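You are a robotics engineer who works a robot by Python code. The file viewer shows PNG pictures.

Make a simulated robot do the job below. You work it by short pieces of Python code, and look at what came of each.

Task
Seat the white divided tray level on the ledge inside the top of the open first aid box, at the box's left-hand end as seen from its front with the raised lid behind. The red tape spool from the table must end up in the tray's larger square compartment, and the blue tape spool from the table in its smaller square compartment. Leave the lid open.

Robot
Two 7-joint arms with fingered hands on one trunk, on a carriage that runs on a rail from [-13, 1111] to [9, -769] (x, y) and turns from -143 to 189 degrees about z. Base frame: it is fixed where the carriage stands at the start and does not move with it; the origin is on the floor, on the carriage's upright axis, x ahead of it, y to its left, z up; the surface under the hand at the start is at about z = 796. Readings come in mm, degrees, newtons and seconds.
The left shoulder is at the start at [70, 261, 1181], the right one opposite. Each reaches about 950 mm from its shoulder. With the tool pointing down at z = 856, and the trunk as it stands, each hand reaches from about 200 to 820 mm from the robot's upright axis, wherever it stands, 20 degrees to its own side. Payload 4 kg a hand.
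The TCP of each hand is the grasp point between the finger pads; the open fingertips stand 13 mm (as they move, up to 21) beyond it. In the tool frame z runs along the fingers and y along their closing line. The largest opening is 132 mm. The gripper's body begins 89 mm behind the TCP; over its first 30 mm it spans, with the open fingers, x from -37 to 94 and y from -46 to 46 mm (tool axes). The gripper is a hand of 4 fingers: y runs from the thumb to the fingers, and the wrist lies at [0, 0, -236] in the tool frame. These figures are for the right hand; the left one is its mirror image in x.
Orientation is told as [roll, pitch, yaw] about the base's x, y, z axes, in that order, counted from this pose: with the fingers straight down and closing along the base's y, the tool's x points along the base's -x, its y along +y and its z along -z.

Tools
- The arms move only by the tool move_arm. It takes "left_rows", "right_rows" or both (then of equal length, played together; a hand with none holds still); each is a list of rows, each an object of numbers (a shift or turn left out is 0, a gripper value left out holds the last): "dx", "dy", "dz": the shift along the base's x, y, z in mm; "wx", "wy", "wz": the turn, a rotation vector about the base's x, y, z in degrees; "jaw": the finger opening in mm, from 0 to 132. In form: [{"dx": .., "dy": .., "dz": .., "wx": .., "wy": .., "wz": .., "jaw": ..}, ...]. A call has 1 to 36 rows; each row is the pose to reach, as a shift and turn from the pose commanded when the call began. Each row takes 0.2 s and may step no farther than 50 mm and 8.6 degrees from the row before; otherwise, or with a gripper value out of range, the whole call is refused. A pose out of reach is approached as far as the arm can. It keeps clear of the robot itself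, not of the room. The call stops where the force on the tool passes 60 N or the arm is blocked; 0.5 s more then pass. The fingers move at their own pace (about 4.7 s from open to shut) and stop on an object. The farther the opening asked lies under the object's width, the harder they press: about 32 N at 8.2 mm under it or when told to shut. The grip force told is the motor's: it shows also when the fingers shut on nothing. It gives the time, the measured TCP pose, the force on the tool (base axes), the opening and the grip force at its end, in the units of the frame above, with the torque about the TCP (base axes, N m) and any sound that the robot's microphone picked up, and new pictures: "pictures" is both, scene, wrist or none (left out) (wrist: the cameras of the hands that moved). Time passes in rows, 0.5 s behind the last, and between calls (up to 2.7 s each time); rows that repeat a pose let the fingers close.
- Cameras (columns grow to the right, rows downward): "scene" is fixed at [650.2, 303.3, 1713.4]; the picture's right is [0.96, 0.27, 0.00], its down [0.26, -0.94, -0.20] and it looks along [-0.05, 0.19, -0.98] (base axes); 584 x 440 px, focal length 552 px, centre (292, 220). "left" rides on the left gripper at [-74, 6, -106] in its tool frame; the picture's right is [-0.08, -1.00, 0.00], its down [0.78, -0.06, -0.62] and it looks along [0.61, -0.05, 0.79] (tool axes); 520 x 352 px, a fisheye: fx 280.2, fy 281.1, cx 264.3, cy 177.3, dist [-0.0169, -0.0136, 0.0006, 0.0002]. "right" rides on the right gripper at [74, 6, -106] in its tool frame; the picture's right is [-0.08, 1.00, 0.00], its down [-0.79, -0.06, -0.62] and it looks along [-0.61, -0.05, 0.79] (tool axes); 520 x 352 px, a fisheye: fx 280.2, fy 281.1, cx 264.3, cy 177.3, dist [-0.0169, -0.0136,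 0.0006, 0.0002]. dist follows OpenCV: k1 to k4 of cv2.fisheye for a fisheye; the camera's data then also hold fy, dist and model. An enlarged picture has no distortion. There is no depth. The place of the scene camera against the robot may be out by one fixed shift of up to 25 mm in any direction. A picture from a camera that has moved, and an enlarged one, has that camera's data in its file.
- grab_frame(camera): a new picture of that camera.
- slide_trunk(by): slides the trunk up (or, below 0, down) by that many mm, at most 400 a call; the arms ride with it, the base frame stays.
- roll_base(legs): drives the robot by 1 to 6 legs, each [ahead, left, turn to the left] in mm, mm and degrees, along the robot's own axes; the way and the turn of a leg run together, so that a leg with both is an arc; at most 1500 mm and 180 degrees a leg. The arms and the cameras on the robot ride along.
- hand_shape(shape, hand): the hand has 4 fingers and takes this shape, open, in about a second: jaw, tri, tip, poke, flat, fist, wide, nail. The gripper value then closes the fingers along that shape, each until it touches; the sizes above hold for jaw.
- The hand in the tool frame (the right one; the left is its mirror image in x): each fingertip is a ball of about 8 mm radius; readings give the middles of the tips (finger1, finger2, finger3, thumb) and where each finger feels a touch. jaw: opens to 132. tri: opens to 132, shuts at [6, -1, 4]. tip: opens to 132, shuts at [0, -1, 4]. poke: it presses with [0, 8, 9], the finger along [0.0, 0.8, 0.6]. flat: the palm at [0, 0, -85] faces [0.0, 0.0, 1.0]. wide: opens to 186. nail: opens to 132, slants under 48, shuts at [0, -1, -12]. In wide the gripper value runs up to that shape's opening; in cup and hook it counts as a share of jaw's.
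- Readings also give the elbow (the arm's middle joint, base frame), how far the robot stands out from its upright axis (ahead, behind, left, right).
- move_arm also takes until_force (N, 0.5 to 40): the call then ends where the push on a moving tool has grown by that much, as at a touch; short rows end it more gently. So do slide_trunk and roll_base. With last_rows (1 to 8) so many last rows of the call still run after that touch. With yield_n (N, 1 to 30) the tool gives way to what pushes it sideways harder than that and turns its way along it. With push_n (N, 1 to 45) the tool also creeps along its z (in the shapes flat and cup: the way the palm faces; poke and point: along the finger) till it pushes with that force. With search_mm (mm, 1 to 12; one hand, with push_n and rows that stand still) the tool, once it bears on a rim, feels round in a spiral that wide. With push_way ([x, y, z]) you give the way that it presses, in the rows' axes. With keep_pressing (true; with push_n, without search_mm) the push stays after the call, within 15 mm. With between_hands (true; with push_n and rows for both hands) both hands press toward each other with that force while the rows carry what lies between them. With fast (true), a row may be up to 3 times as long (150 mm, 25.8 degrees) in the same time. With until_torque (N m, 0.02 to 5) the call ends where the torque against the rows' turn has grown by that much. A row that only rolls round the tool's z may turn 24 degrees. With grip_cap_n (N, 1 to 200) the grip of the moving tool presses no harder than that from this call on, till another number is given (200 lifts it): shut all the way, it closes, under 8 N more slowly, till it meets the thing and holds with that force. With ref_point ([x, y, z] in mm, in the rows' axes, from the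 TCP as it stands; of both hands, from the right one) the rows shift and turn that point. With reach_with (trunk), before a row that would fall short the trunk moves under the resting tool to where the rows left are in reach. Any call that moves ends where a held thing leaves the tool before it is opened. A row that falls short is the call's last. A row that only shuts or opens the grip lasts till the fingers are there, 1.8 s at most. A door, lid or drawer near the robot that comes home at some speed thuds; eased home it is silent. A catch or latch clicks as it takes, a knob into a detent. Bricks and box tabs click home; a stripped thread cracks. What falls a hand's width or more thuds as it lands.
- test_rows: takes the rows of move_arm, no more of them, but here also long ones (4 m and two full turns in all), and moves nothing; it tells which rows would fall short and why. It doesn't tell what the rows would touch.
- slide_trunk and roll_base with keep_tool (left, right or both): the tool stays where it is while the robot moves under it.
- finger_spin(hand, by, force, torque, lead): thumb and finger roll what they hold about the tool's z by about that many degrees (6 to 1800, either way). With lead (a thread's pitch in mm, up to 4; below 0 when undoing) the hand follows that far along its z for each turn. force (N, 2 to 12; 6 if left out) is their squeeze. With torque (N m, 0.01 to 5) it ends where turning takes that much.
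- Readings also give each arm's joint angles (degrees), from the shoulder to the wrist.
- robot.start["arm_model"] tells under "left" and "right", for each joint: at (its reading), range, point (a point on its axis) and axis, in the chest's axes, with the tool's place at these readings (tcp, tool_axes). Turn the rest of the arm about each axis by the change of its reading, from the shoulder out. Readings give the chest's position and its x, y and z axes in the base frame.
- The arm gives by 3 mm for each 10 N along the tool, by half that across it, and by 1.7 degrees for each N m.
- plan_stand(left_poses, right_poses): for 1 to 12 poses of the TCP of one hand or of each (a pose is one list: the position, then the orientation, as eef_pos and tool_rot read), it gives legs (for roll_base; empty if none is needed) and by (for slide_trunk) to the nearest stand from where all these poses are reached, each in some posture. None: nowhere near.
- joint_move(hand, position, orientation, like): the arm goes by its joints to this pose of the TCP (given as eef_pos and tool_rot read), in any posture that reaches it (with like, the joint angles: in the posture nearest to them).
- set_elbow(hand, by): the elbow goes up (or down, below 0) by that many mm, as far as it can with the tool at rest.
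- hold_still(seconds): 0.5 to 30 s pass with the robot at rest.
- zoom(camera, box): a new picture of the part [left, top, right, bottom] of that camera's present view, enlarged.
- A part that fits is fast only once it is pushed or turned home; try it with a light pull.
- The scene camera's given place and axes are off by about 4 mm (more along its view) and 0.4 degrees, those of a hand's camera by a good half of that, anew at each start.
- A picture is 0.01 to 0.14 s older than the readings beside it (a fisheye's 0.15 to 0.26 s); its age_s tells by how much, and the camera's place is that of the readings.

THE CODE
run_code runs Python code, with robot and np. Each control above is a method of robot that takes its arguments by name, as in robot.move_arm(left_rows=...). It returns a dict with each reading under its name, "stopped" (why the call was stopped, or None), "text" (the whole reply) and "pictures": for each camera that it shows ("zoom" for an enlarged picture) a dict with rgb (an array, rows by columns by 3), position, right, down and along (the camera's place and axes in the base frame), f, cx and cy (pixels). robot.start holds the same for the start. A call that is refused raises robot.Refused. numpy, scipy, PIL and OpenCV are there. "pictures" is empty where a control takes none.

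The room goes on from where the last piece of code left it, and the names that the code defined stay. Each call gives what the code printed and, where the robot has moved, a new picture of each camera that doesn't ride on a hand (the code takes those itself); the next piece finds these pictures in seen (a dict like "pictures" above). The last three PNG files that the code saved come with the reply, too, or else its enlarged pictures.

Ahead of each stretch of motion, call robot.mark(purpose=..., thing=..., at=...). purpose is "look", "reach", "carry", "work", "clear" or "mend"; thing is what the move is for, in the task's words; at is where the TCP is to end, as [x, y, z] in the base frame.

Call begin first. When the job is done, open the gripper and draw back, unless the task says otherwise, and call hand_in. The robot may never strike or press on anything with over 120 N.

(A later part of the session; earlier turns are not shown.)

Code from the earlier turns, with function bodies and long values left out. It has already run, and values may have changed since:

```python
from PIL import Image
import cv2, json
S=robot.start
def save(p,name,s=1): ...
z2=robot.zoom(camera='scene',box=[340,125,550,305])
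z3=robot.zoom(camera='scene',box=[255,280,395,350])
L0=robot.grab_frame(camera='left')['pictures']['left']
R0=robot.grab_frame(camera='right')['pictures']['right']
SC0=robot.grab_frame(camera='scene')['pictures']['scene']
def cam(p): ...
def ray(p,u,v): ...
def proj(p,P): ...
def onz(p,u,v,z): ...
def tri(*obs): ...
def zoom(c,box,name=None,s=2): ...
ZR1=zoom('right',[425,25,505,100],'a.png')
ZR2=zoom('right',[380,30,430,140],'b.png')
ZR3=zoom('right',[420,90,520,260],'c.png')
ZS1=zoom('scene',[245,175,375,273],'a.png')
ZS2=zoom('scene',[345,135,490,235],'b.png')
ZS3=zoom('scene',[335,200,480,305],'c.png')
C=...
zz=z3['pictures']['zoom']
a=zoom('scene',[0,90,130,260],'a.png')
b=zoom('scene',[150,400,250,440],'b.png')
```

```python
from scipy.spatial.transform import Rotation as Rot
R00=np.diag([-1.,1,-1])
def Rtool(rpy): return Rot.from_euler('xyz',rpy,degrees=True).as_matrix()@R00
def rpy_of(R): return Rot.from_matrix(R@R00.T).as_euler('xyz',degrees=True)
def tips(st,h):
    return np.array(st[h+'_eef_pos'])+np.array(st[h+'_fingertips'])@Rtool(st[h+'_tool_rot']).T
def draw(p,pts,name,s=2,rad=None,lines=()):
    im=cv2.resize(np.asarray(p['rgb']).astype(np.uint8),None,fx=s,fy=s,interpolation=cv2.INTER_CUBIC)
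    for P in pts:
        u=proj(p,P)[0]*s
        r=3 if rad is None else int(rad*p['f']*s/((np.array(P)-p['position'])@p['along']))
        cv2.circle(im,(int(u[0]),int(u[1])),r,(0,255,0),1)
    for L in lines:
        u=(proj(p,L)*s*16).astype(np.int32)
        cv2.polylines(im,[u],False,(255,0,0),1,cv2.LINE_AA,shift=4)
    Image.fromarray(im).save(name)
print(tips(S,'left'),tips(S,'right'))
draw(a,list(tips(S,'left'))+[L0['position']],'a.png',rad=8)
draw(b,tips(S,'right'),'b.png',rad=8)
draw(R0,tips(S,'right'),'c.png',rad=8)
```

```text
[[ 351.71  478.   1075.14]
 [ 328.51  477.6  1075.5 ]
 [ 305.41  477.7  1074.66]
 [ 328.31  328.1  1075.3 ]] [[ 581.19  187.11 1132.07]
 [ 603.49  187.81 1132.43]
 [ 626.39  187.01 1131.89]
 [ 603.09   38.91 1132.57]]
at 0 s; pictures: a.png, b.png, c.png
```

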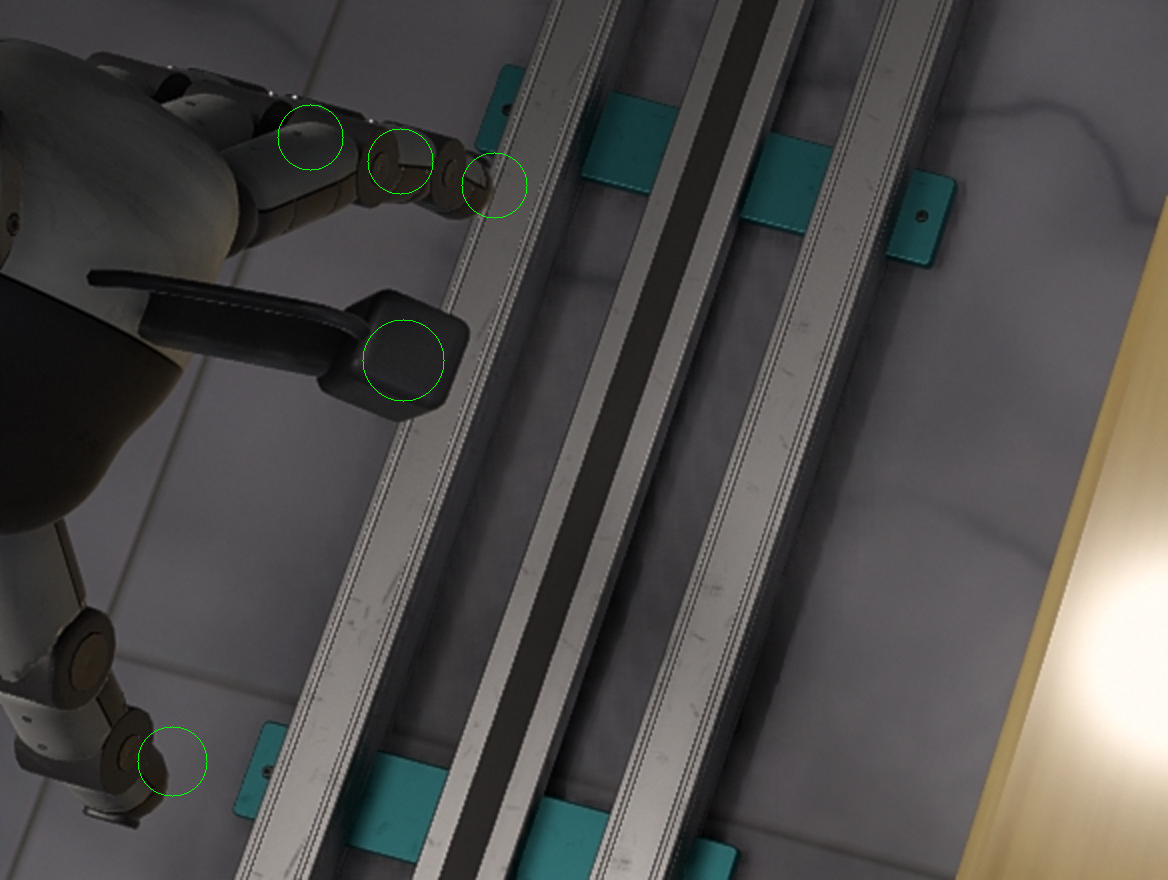

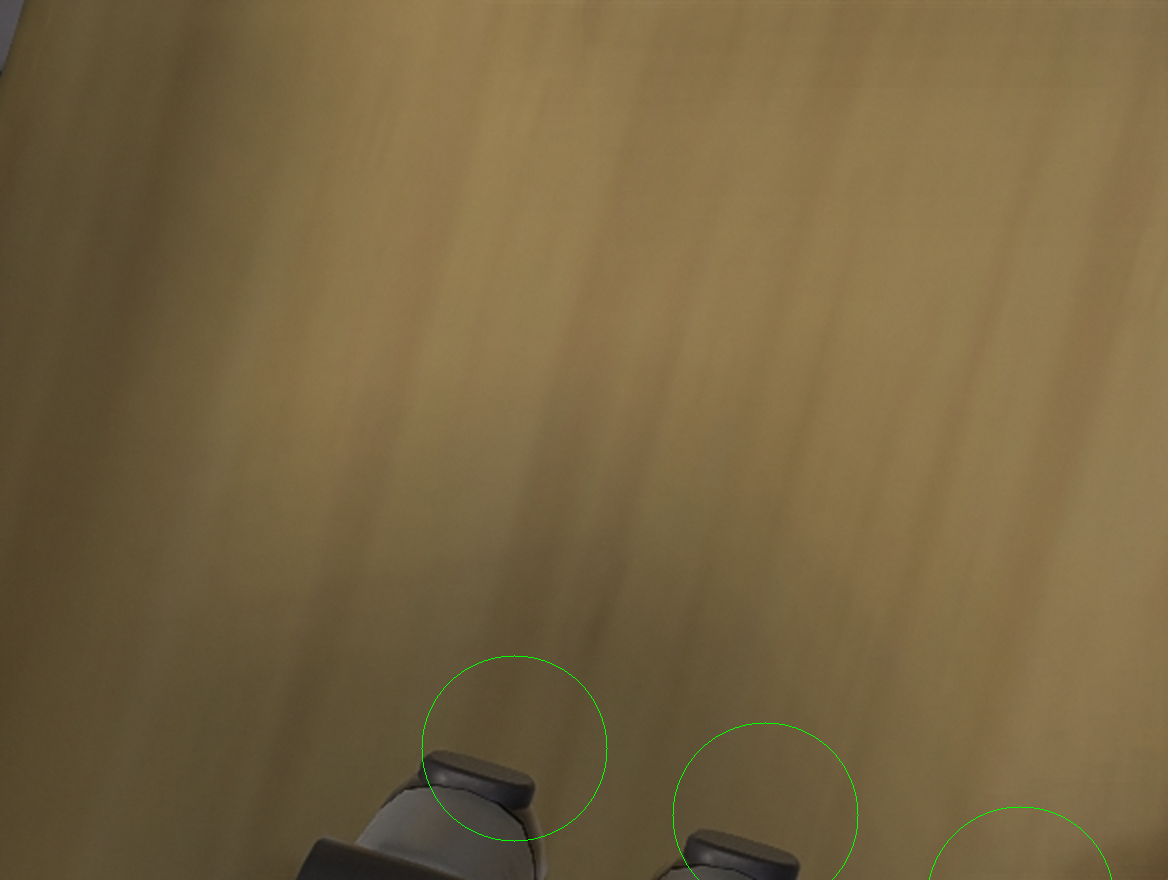

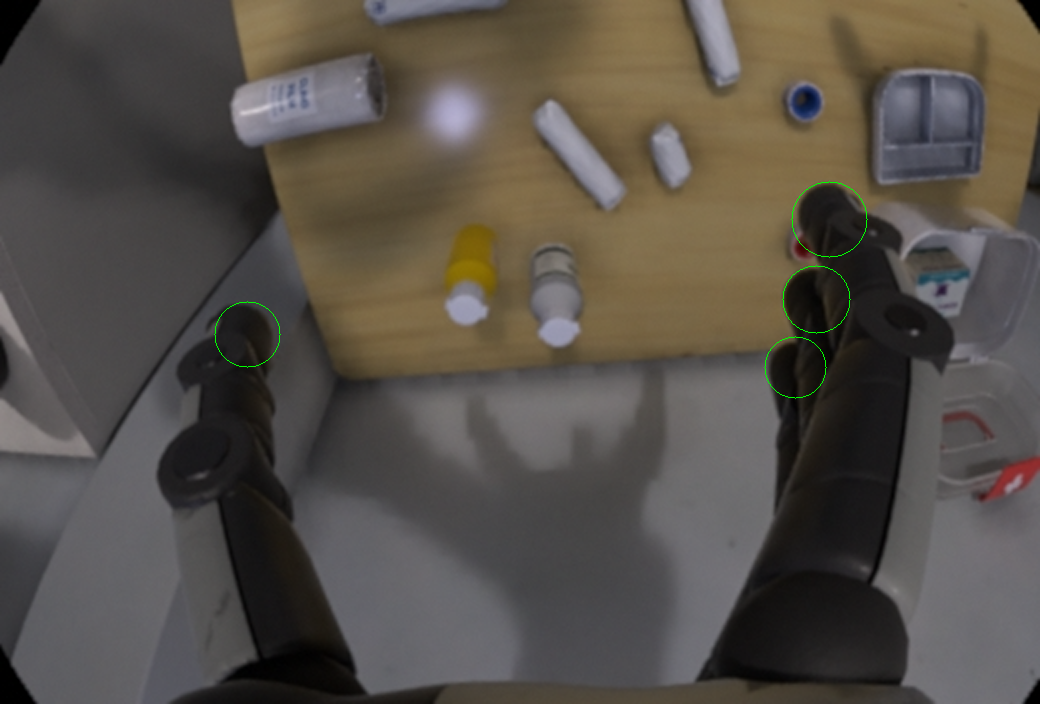

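```python
OFF=np.array([3.0,4.8,0.])
def fix(p):
    q=dict(p); q['position']=np.array(p['position'])+OFF; return q
for k,(a_,b_) in C.items():
    print(k,*tri((fix(ZS1),a_[0]/2,a_[1]/2),(ZR1,b_[0]/2,b_[1]/2)))
print('blue',tri((fix(zz),101.5,195.5),(ZR2,494/2,284/2)))
print('syrup',tri((fix(ZS2),459/2,568/2),(ZR3,526/2,321/2)))
print('hinge',tri((fix(ZS2),1000/2,436/2),(ZR3,588/2,545/2)))
zb=fix(z2['pictures']['zoom'])
print('lid latch +',tri((zb,404,127),(ZR3,933/2,835/2)))
print('lid latch -',tri((zb,381,249),(ZR3,700/2,846/2)))
print('wall y',onz(fix(SC0),400,20,0),onz(fix(SC0),330,2,0))
def ortho(p,x0,x1,y0,y1,z,name,s=6,grid=10,ret=False):
    xs=x0+(np.arange(int((x1-x0)*s))+.5)/s; ys=y1-(np.arange(int((y1-y0)*s))+.5)/s
    X,Y=np.meshgrid(xs,ys); P=np.stack([X.ravel(),Y.ravel(),np.full(X.size,z)],1)
    u=proj(p,P).astype(np.float32)-0.5
    im=cv2.remap(np.asarray(p['rgb']).astype(np.uint8),u[:,0].reshape(X.shape),u[:,1].reshape(X.shape),cv2.INTER_CUBIC)
    if ret: return im
    for x in range(int(np.ceil(x0/grid))*grid,int(x1),grid):
        for y in range(int(np.ceil(y0/grid))*grid,int(y1),grid):
            cv2.circle(im,(int((x-x0)*s),int((y1-y)*s)),1,(0,255,0),-1)
        if x%(2*grid)==0: cv2.putText(im,str(x),(int((x-x0)*s)-12,12),0,0.4,(255,255,0),1)
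    for y in range(int(np.ceil(y0/grid))*grid,int(y1),grid):
        if y%(2*grid)==0: cv2.putText(im,str(y),(0,int((y1-y)*s)+4),0,0.4,(255,255,0),1)
    Image.fromarray(im).save(name)
ortho(fix(ZS1),560,710,405,575,818,'a.png')
ZS4=zoom('scene',[335,135,490,300])
ortho(fix(ZS4),690,880,400,650,880,'b.png',s=4)
ZS5=zoom('scene',[430,125,550,305],'c.png')
```

```text
knot1 [594.79 406.02 795.07] [0.7, 0.7]
knot2 [570.97 468.41 795.43] [0.3, 0.3]
divend [580.25 474.07 817.24] [0.7, 0.7]
junc [646.44 484.65 816.37] [1.6, 1.6]
ld+ [636.98 552.36 815.61] [1.0, 1.0]
ld- [655.31 425.44 816.85] [1.3, 1.3]
c+ [669.84 563.19 818.01] [1.1, 1.1]
c- [689.72 425.28 820.91] [2.2, 2.2]
latch+ [701.75 552.7  878.46] [1.4, 1.4]
latch- [702.14 504.26 878.32] [1.3, 1.3]
blue (array([621.89, 340.05, 814.87]), [1.6, 1.6])
syrup (array([766.87, 558.9 , 844.73]), [1.3, 1.3])
hinge (array([856.21, 602.11, 882.44]), [1.8, 1.8])
lid latch + (array([ 841.82,  564.32, 1038.72]), [2.2, 2.2])
lid latch - (array([ 843.37,  498.3 , 1038.15]), [2.5, 2.5])
wall y [ 726.17 1419.77    0.  ] [ 477.83 1421.4     0.  ]
at 0 s; pictures: a.png, b.png, c.png
```

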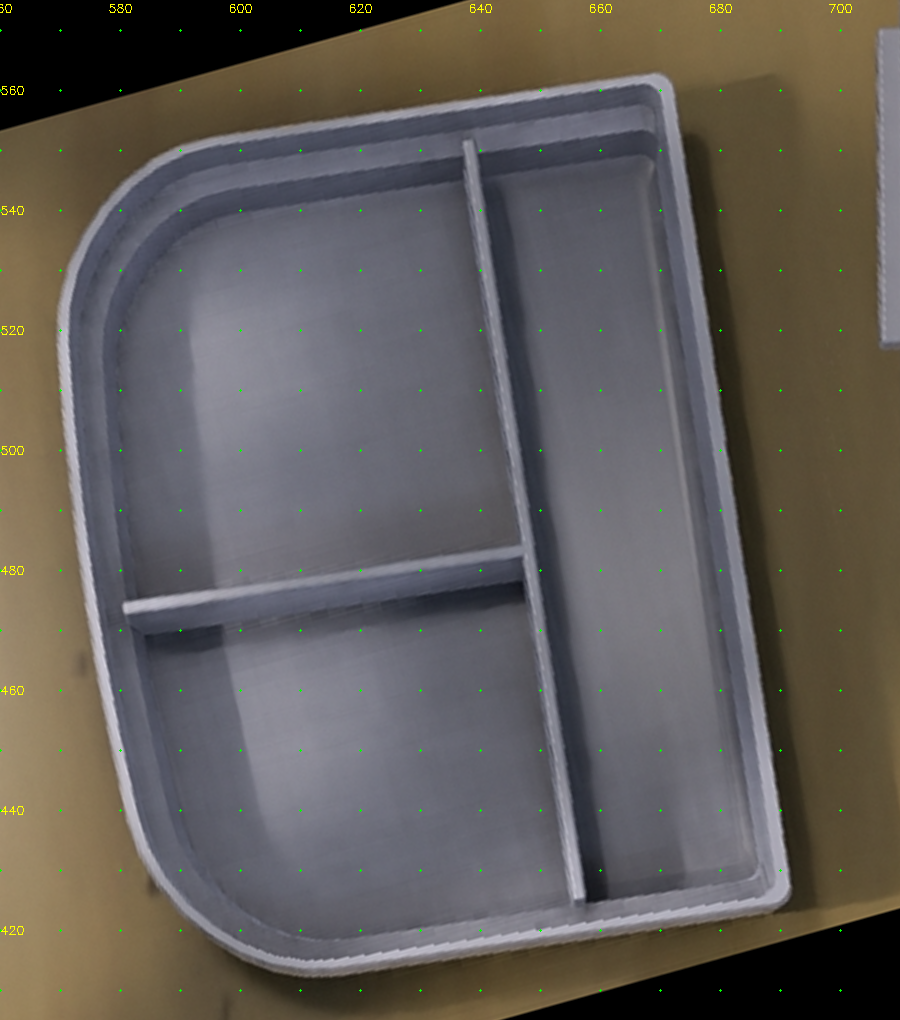

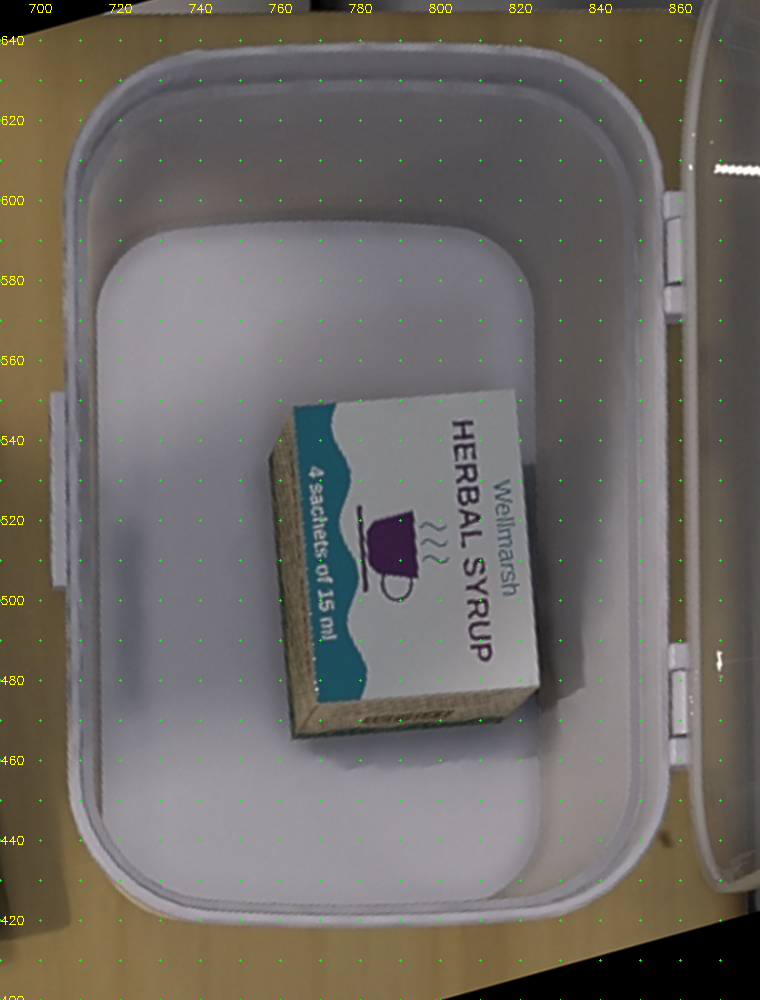

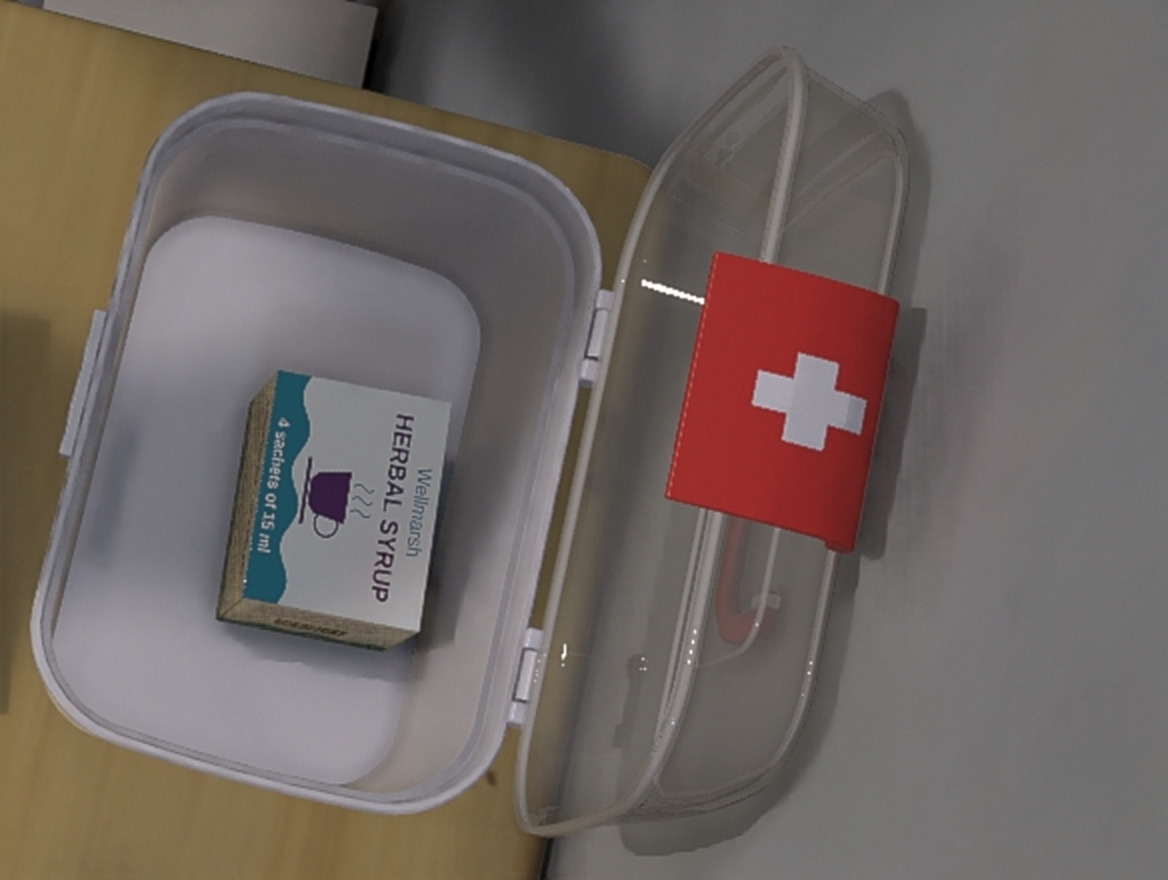

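```python
def Rz(a): return Rot.from_euler('z',a,degrees=True).as_matrix()
def Rlean(yaw,lean,head):
    # wrist leans toward heading 'head'
    ax=np.array([-np.sin(np.radians(head)),np.cos(np.radians(head)),0])
    return Rot.from_rotvec(ax*np.radians(lean)).as_matrix()@Rz(yaw)@R00
poses=[[622,480,812,0,0,-172],[775,585,920,0,0,90],[775,585,878,0,0,90],[759,362,812,*rpy_of(Rlean(135,12,150))],[810,597,878,*rpy_of(Rlean(135,12,150))],[622,340,812,0,0,135],[745,597,878,0,0,135]]
poses=[[float(x) for x in p] for p in poses]
print(poses)
r=robot.plan_stand(left_poses=poses); print(r['text'])
from scipy.optimize import least_squares
AM=S['arm_model']
def fk(q,h='left',base=(0,0,0),zc=1181.6,all=False):
    m=AM[h];R=np.eye(3);t=np.zeros(3);pts=[]
    for i in range(7):
        ax=np.array(m['axis'][i]);p=np.array(m['point'][i])
        pts.append(R@p+t)
        Ri=Rot.from_rotvec(ax/np.linalg.norm(ax)*np.radians(q[i]-m['at'][i])).as_matrix()
        t=t+R@(p-Ri@p);R=R@Ri
    B=Rz(base[2]);o=np.array([base[0],base[1],zc])
    P=B@(R@np.array(m['tcp'])+t)+o;Rt=B@R@np.array(m['tool_axes']).T
    if all: return P,Rt,[B@p+o for p in pts]
    return P,Rt
def ik(P,Rt,q0,base,h='left'):
    rg=np.array(AM[h]['range'])
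    def f(q):
        p,R=fk(q,h,base); return np.r_[p-P,300*Rot.from_matrix(R@Rt.T).as_rotvec(),0.02*(q-q0)[:6]]
    s=least_squares(f,np.clip(q0,rg[:,0]+1,rg[:,1]-1),bounds=(rg[:,0],rg[:,1]))
    return s.x,np.linalg.norm(s.fun[:6])
for base in [(-3,280,-28),(-3,250,-25)]:
    print(base)
    for p in poses:
        q0=np.array(S['left_joint angles']);q0[6]=80
        q,e=ik(np.array(p[:3]),Rtool(p[3:]),q0,base);print(q.round(0),round(e,1),fk(q,base=base,all=True)[2][3].round(0))
```

```text
[[622.0, 480.0, 812.0, 0.0, 0.0, -172.0], [775.0, 585.0, 920.0, 0.0, 0.0, 90.0], [775.0, 585.0, 878.0, 0.0, 0.0, 90.0], [759.0, 362.0, 812.0, -3.1488779024914053, 11.58533979328752, 134.68047604713777], [810.0, 597.0, 878.0, -3.1488779024914053, 11.58533979328752, 134.68047604713777], [622.0, 340.0, 812.0, 0.0, 0.0, 135.0], [745.0, 597.0, 878.0, 0.0, 0.0, 135.0]]
legs: [[-3.3, 286.9, 0.0], [0.0, 0.0, -60.0]]
by: 0.0
(-3, 280, -28)
[  17.   64.  -16.   99. -114.   96.  141.] 0.0 [ 406.  732. 1026.]
[-53. 118.  20.  64. -57.  67.  12.] 0.0 [ 479.  687. 1268.]
[  42.   61.  -18.   62. -122.  102.   12.] 0.0 [ 464.  690. 1059.]
[  40.   45.  -25.   77. -130.   91.   80.] 0.0 [474. 610. 990.]
[  36.   63.  -13.   62. -118.   90.   54.] 0.0 [ 450.  706. 1058.]
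[  35.   46.  -29.   96. -124.  106.   98.] 0.0 [459. 622. 977.]
[  33.   65.  -15.   70. -117.  101.   61.] 0.0 [ 440.  720. 1063.]
(-3, 250, -25)
[  19.   62.  -17.   97. -115.   97.  137.] 0.0 [ 388.  715. 1021.]
[-57. 121.  21.  59. -53.  67.   7.] 0.0 [ 470.  664. 1266.]
[  46.   58.  -20.   58. -126.  103.    7.] 0.0 [ 456.  666. 1060.]
[  41.   44.  -25.   75. -130.   91.   77.] 0.0 [461. 595. 991.]
[  42.   60.  -15.   57. -121.   91.   49.] 0.0 [ 444.  680. 1057.]
[  36.   46.  -30.   95. -125.  106.   95.] 0.0 [443. 612. 977.]
[  39.   62.  -17.   66. -120.  102.   56.] 0.0 [ 432.  695. 1059.]
at 0 s; pictures: scene
```

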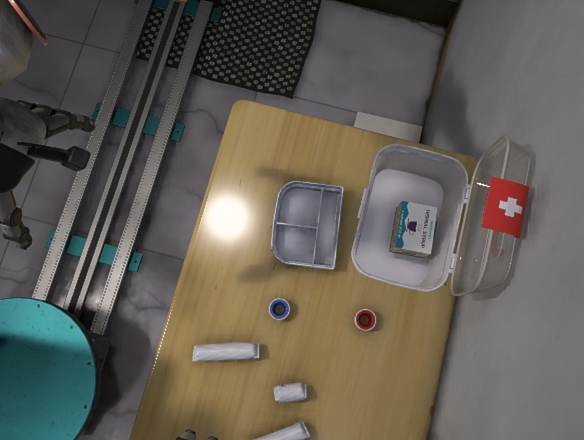

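```python
def row(P0,R0_,P,R,jaw=None):
    w=np.degrees(Rot.from_matrix(R@R0_.T).as_rotvec());d=np.array(P)-P0
    r=dict(dx=float(d[0]),dy=float(d[1]),dz=float(d[2]),wx=float(w[0]),wy=float(w[1]),wz=float(w[2]))
    if jaw is not None: r['jaw']=float(jaw)
    return r
base=(-3,290,-30)
B=Rz(base[2]);o=np.array([base[0],base[1],0])
P0=np.array(S['left_eef_pos']);Rl0=Rtool(S['left_tool_rot'])
print(B@P0+o, B@np.array(S['right_eef_pos'])+o)
seq=[([550,480,1000],Rlean(70,0,0)),([610,480,930],Rlean(140,0,0)),([622,480,900],Rlean(188,0,0)),([622,480,812],Rlean(188,0,0)),([622,480,920],Rlean(188,0,0)),([775,585,920],Rlean(90,0,0)),([775,585,878],Rlean(90,0,0)),([775,585,930],Rlean(90,0,0)),([759,362,930],Rlean(135,12,150)),([759,362,812],Rlean(135,12,150)),([759,362,930],Rlean(135,12,150)),([810,597,930],Rlean(135,12,150)),([810,597,878],Rlean(135,12,150)),([622,340,900],Rlean(135,0,0)),([622,340,812],Rlean(135,0,0)),([745,597,920],Rlean(135,0,0))]
rows=[row(P0,Rl0,B.T@(np.array(p)-o),B.T@R) for p,R in seq]
for i in (2,3,4): rows[i].update(wx=0,wy=0,wz=218)
r=robot.test_rows(left_rows=rows);print(r['text'])
```

```text
[ 483.37  475.81 1079.8 ] [ 576.45   86.63 1136.8 ]
every row is in reach
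left fingertips at the last pose, as now bent (base frame): [[452.0, 574.0, 916.0], [474.0, 568.0, 916.0], [496.0, 562.0, 916.0], [513.0, 713.0, 917.0]]
at 0 s; pictures: scene
```

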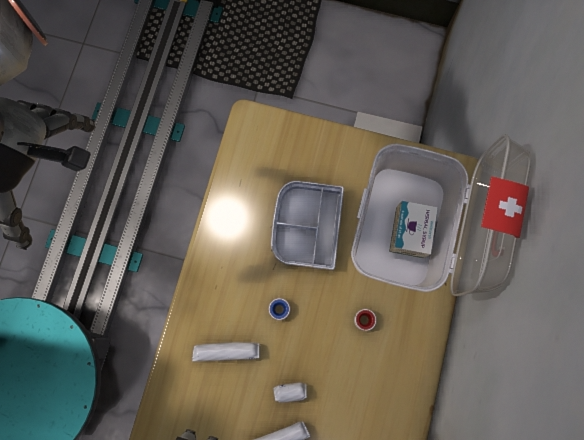

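```python
robot.mark(purpose='reach',thing='white divided tray',at=[622,480,812])
r=robot.roll_base(legs=[[-3.3,290,0]]);print(r['text'])
R1=robot.grab_frame(camera='right')['pictures']['right']
def zoomat(c,full,pts,m=6,name=None,s=2):
    u=proj(full,pts);h,w=full['rgb'].shape[:2]
    return zoom(c,[max(0,u[:,0].min()-m),max(0,u[:,1].min()-m),min(w,u[:,0].max()+m),min(h,u[:,1].max()+m)],name,s)
TR=[[570,410,818],[690,425,818],[670,563,818],[570,550,818]]
BX=[[705,420,882],[857,420,882],[857,640,882],[705,640,882]]
R1t=zoomat('right',R1,TR,name='a.png')
R1b=zoomat('right',R1,BX,name='b.png')
R1s=zoomat('right',R1,[[600,320,815],[645,360,815]])
R1r=zoomat('right',R1,[[737,340,796],[782,385,815]])
R1l=zoomat('right',R1,[[860,420,882],[860,640,882],[842,420,1040],[842,640,1040]],name='c.png')
if not r['stopped']:
    r=robot.roll_base(legs=[[0,0,-30]]);print(r['text'])
st=r
```

```text
time_s: 2.6
left_eef_pos: [325.4, 694.1, 1080.0]
left_tool_rot: [0.0, 0.0, -0.2]
left_contact_force: [-0.3, 0.1, -0.5]
left_moment: [0.02, 0.0, 0.0]
left_width: 131.8
left_gripper_force: 0.1
left_shape: jaw
left_fingertips: [[-23.4, 73.9, 4.7], [-0.2, 73.5, 4.3], [22.9, 73.6, 5.1], [0.0, -76.0, 4.5]]
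left_joint angles: [5.4, 97.6, 14.6, 125.4, -71.9, 101.6, -52.1]
left_elbow: [94.6, 920.2, 1242.6]
right_eef_pos: [598.8, 402.8, 1137.0]
right_tool_rot: [0.0, -0.1, -0.4]
right_contact_force: [-0.4, -0.8, -0.6]
right_moment: [0.02, 0.04, -0.04]
right_width: 132.0
right_gripper_force: 0.1
right_shape: jaw
right_fingertips: [[22.3, 73.5, 4.9], [0.0, 74.2, 4.5], [-22.9, 73.4, 5.0], [0.4, -74.7, 4.1]]
right_joint angles: [96.7, -13.9, -62.8, 58.7, 82.1, -115.2, -17.5]
right_elbow: [415.7, 145.7, 1239.1]
trunk travel left (down, up): [-658.0, 282.0]
robot x, y, heading: [-7.2, 291.3, -0.2]
stands out: [647.0, 218.0, 1031.0, 1273.0]
chest position: [-3.9, 290.9, 1180.7]
chest axes: [[1.0, -0.0052, 0.0002], [0.0052, 1.0, 0.0005], [-0.0002, -0.0005, 1.0]]
time_s: 4.3
left_eef_pos: [482.5, 472.4, 1080.3]
left_tool_rot: [0.0, 0.2, -30.5]
left_contact_force: [-0.8, -0.5, 0.3]
left_moment: [0.03, 0.01, -0.03]
left_width: 131.8
left_gripper_force: 0.1
left_shape: jaw
left_fingertips: [[-23.4, 73.9, 4.7], [-0.2, 73.5, 4.3], [22.9, 73.6, 5.1], [0.0, -76.0, 4.5]]
left_joint angles: [5.3, 97.8, 14.6, 125.4, -71.8, 101.5, -52.1]
left_elbow: [397.7, 785.7, 1245.0]
right_eef_pos: [571.7, 83.4, 1137.9]
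right_tool_rot: [0.2, 0.2, -30.6]
right_contact_force: [-0.2, -0.3, -0.3]
right_moment: [0.07, 0.0, -0.02]
right_width: 132.0
right_gripper_force: 0.2
right_shape: jaw
right_fingertips: [[22.3, 73.5, 4.9], [0.0, 74.2, 4.5], [-22.9, 73.4, 5.0], [0.4, -74.7, 4.1]]
right_joint angles: [96.7, -13.8, -62.8, 58.9, 82.1, -115.1, -17.5]
right_elbow: [284.1, -46.2, 1234.4]
trunk travel left (down, up): [-658.0, 282.0]
robot x, y, heading: [-1.5, 292.3, -30.4]
stands out: [763.0, 637.0, 943.0, 1150.0]
chest position: [-3.6, 291.8, 1180.6]
chest axes: [[0.8612, -0.5083, -0.0006], [0.5083, 0.8612, 0.001], [0.0001, -0.0012, 1.0]]
at 4 s; pictures: scene, a.png, b.png, c.png
```

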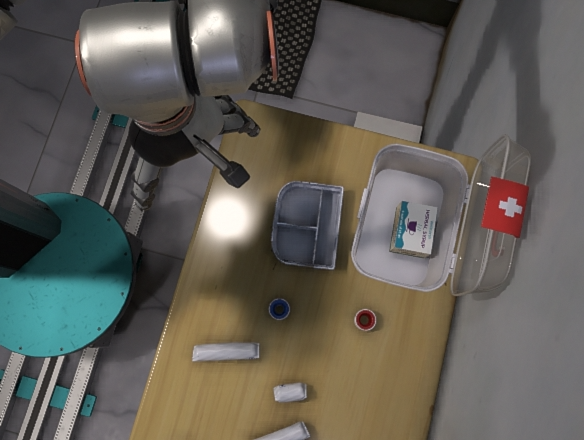

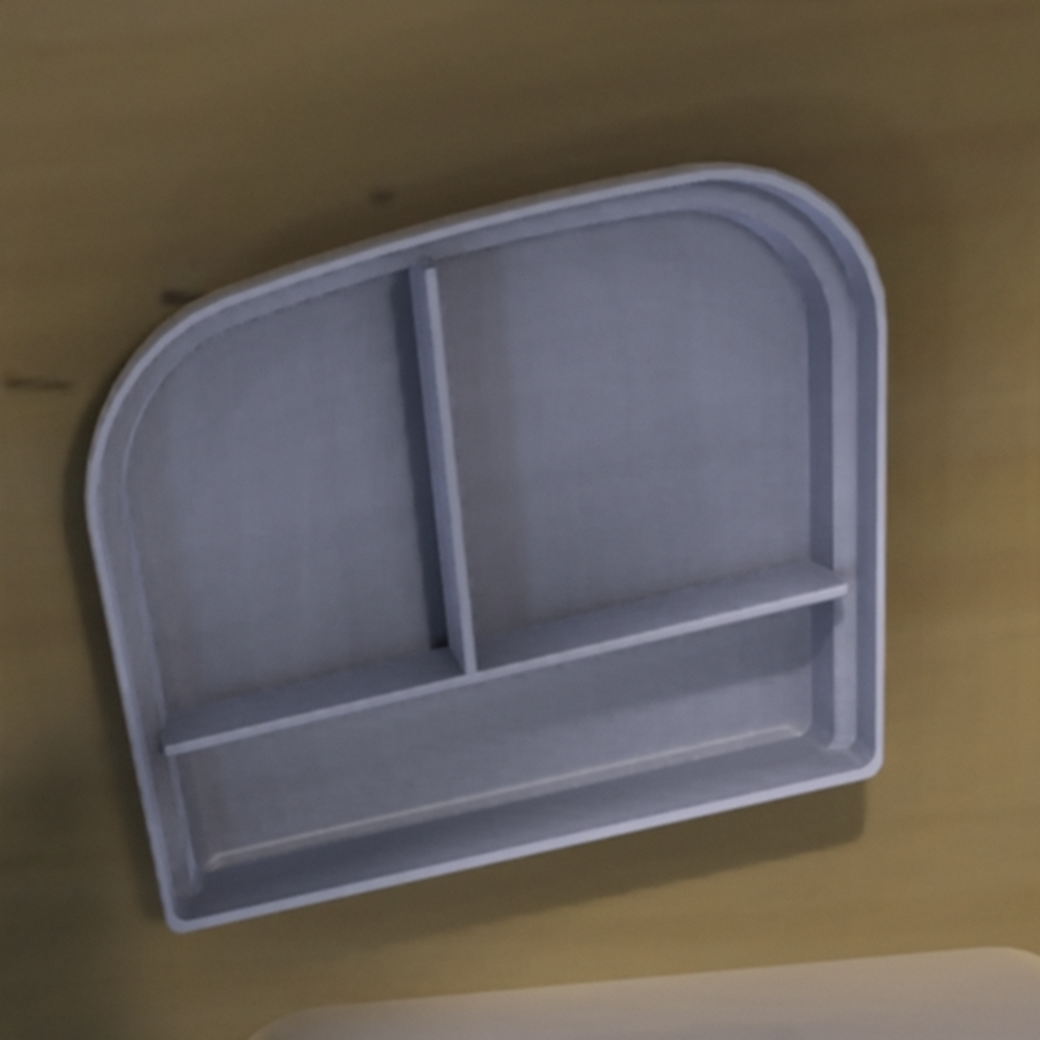

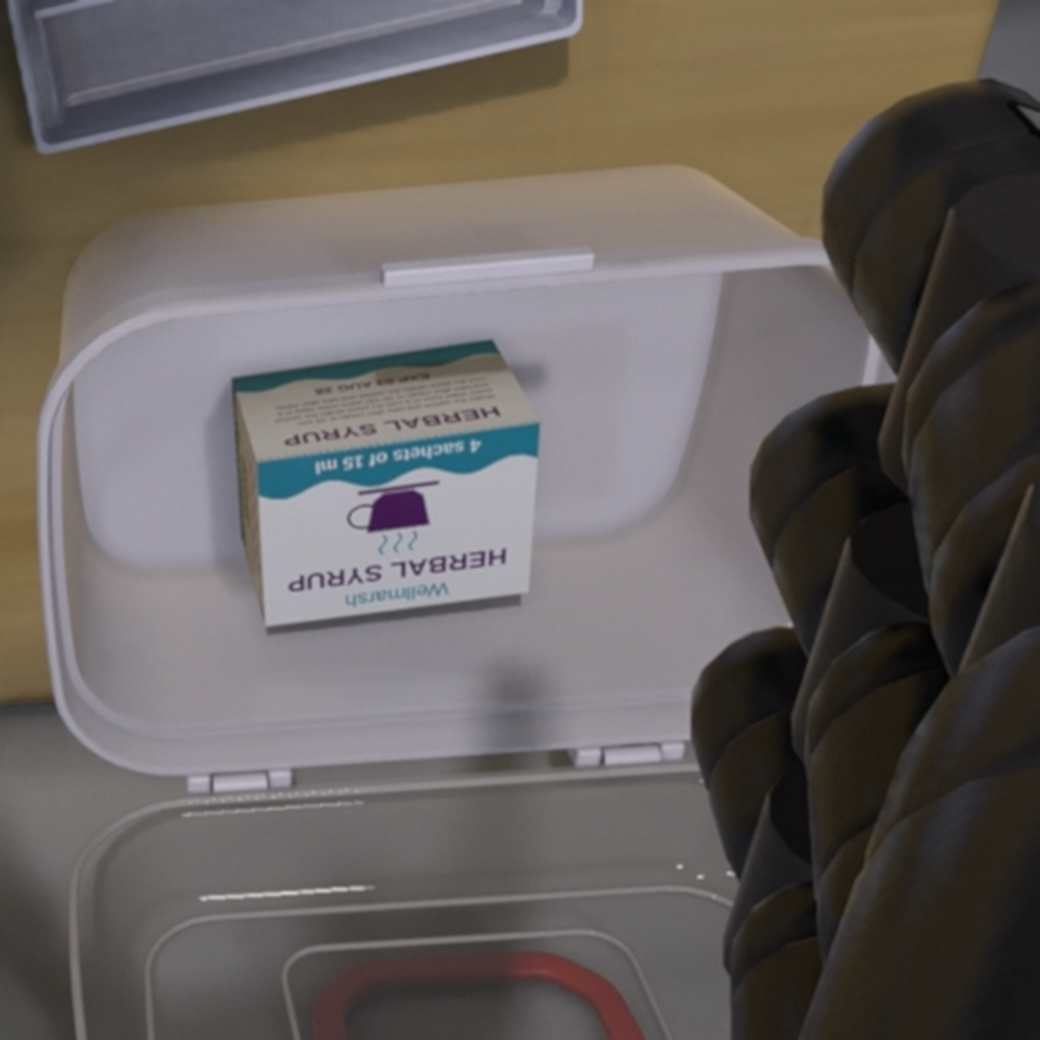

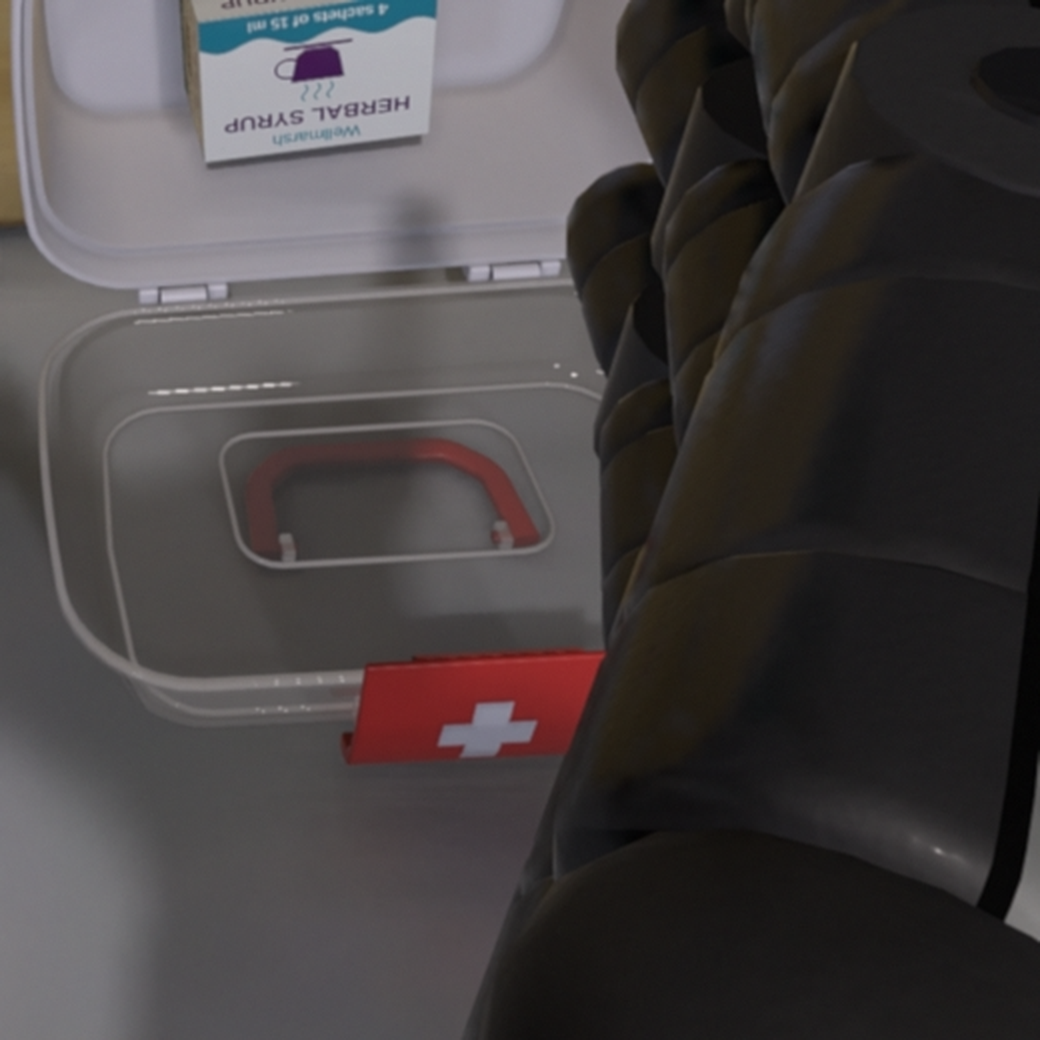

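```python
V={'S1':ZS1,'S2':ZS2,'S3':ZS3,'S5':ZS5,'A1':ZR1,'A3':ZR3,'Bt':R1t,'Bb':R1b,'Bl':R1l}
OBS={k:[('S1',*a_),('A1',*b_)] for k,(a_,b_) in C.items() if k not in('c+','c-')}
for k,u in {'knot1':(38,384),'knot2':(382,196),'divend':(431,269),'junc':(473,678),'ld+':(847,590),'ld-':(165,750)}.items(): OBS[k].append(('Bt',*u))
OBS['latch+'].append(('Bb',593,254));OBS['latch-'].append(('Bb',385,270))
OBS['sy1']=[('S2',459,568),('A3',526,321),('Bb',540,422)]
OBS['sy2']=[('S2',744,621),('A3',466,437),('Bb',528,593)]
OBS['sy3']=[('S3',482,399),('A3',325,346),('Bb',257,461)]
OBS['sy4']=[('S3',772,454),('Bb',266,626)]
OBS['syb']=[('S2',413,621),('A3',438,269),('Bb',493,340)]
OBS['syb2']=[('S3',437,434),('Bb',232,378)]
OBS['red-']=[('S5',666,497),('A3',700,846),('Bl',366,664)]
def grp(n): return n[0]
def adj(p,d,tool=False):
    q=dict(p);A=np.array([p['right'],p['down'],p['along']]).T
    A2=A@Rot.from_rotvec(np.radians(d[3:6])).as_matrix()
    q['position']=np.array(p['position'])+A@d[:3];q['right'],q['down'],q['along']=A2.T
    return q
CAMOF={'S':'scene','A':'right','B':'right'}
def bundle(verbose=True):
    names=list(OBS);gs=sorted({grp(n) for n in V});cs=['scene','right','left']
    X0=np.concatenate([tri(*[(V[n],u/2,v/2) for n,u,v in OBS[k]])[0] for k in names])
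    n0=len(X0)
    def unpack(x):
        pts={k:x[3*i:3*i+3] for i,k in enumerate(names)}
        cd={c:x[n0+6*i:n0+6*i+6] for i,c in enumerate(cs)}
        gd={g:x[n0+18+6*i:n0+24+6*i] for i,g in enumerate(gs)}
        return pts,cd,gd
    def f(x):
        pts,cd,gd=unpack(x);res=[]
        VV={n:adj(V[n],cd[CAMOF[grp(n)]]+gd[grp(n)]) for n in V}
        for k in names:
            for n,u,v in OBS[k]: res+=list((proj(VV[n],pts[k])[0]*2-[u,v])/2.0)
        res+=list(cd['scene']/[10,10,10,.3,.3,.3])+list(cd['right']/[1.5,1.5,2.5,.2,.2,.2])+list(cd['left']/[1.5,1.5,2.5,.2,.2,.2])
        for g in gs: res+=list(gd[g]/([.5,.5,.5,.1,.1,.1] if CAMOF[g]!='scene' else [.01]*6))
        res+=[(pts['knot1'][2]-796)/1.5,(pts['knot2'][2]-796)/1.5]
        return np.array(res)
    s=least_squares(f,np.r_[X0,np.zeros(18+6*len(gs))])
    pts,cd,gd=unpack(s.x)
    if verbose:
        print('rms',np.sqrt(np.mean(s.fun**2)),abs(s.fun).max());print(cd,gd)
        for k in names: print(k,pts[k])
    return pts,cd,gd
PTS,CD,GD=bundle()
def cal(p,c,g=None): return adj(p,CD[c]+(GD[g] if g else 0))
ortho(cal(R1b,'right','B'),690,880,400,650,884,'a.png',s=4)
ortho(cal(ZR3,'right','A'),690,880,400,650,884,'b.png',s=4)
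ortho(cal(ZS4,'scene'),690,880,400,650,884,'c.png',s=4)
```

```text
rms 0.3699209583053751 1.4867780351875384
{'scene': array([-0.26, -1.26, 14.87,  0.14,  0.12, -0.2 ]), 'right': array([-0.08, -0.33,  1.29,  0.07,  0.07,  0.04]), 'left': array([ 0., -0.,  0.,  0., -0.,  0.])} {'A': array([-0.22,  0.06, -0.22,  0.01,  0.  ,  0.  ]), 'B': array([ 0.21, -0.09,  0.27,  0.01,  0.01,  0.01]), 'S': array([-0., -0.,  0.,  0.,  0., -0.])}
knot1 [593.74 405.71 796.13]
knot2 [569.95 467.2  796.76]
divend [578.96 472.67 818.75]
junc [644.61 482.52 819.6 ]
ld+ [634.98 549.31 818.96]
ld- [653.47 424.9  818.07]
latch+ [698.61 549.05 881.72]
latch- [699.14 501.67 880.91]
sy1 [762.65 555.59 848.01]
sy2 [818.72 560.05 849.18]
sy3 [768.9  479.93 848.22]
sy4 [825.53 484.64 848.46]
syb [762.22 555.7  800.85]
syb2 [768.78 479.97 800.18]
red- [ 837.17  494.1  1040.64]
at 4 s; pictures: a.png, b.png, c.png
```

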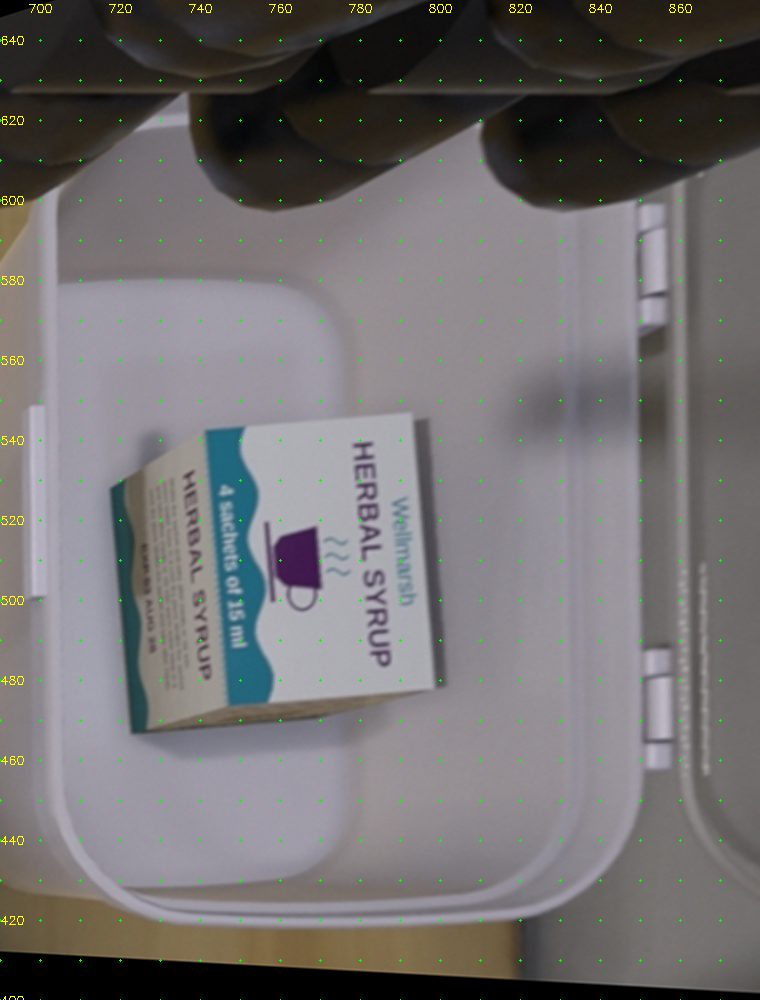

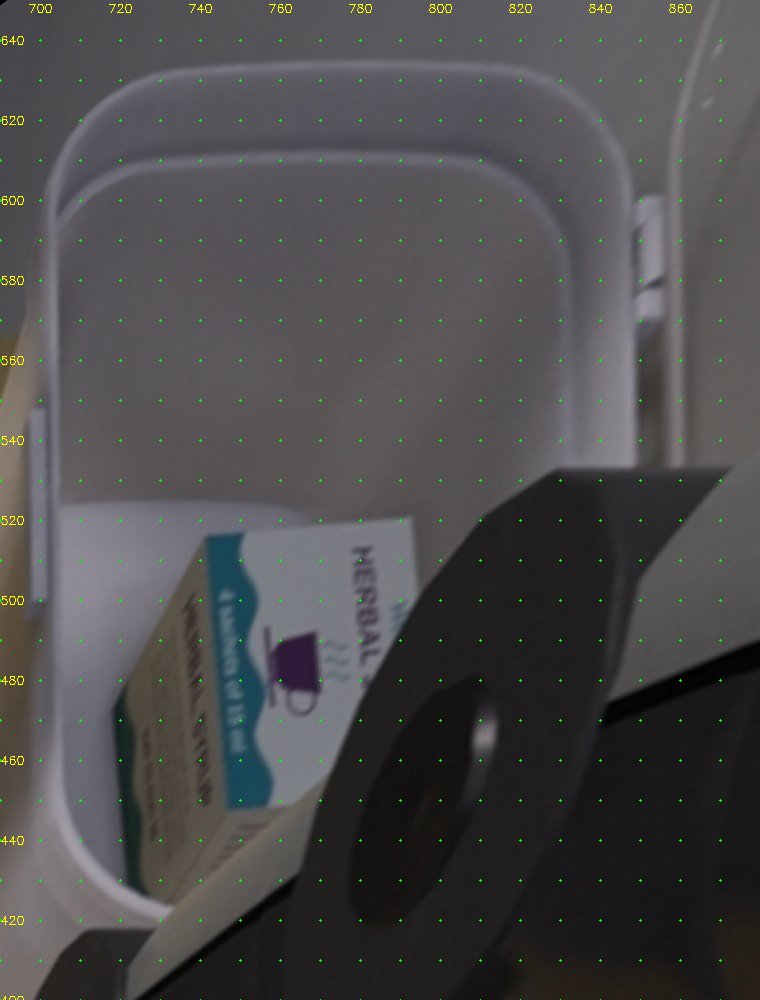

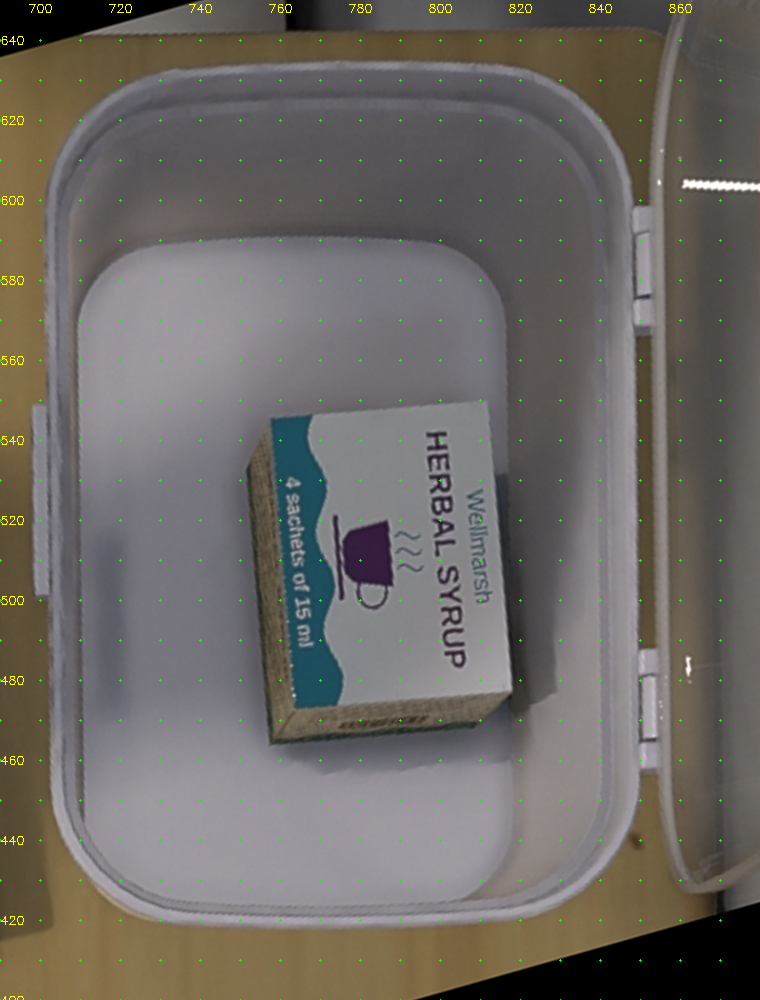

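```python
ortho(cal(ZS1,'scene'),560,710,405,575,820,'a.png')
ortho(cal(R1t,'right','B'),560,710,405,575,820,'b.png')
im=np.hstack([R1s['rgb'],R1r['rgb']]);Image.fromarray(im).save('c.png')
```

```text
at 4 s; pictures: a.png, b.png, c.png
```

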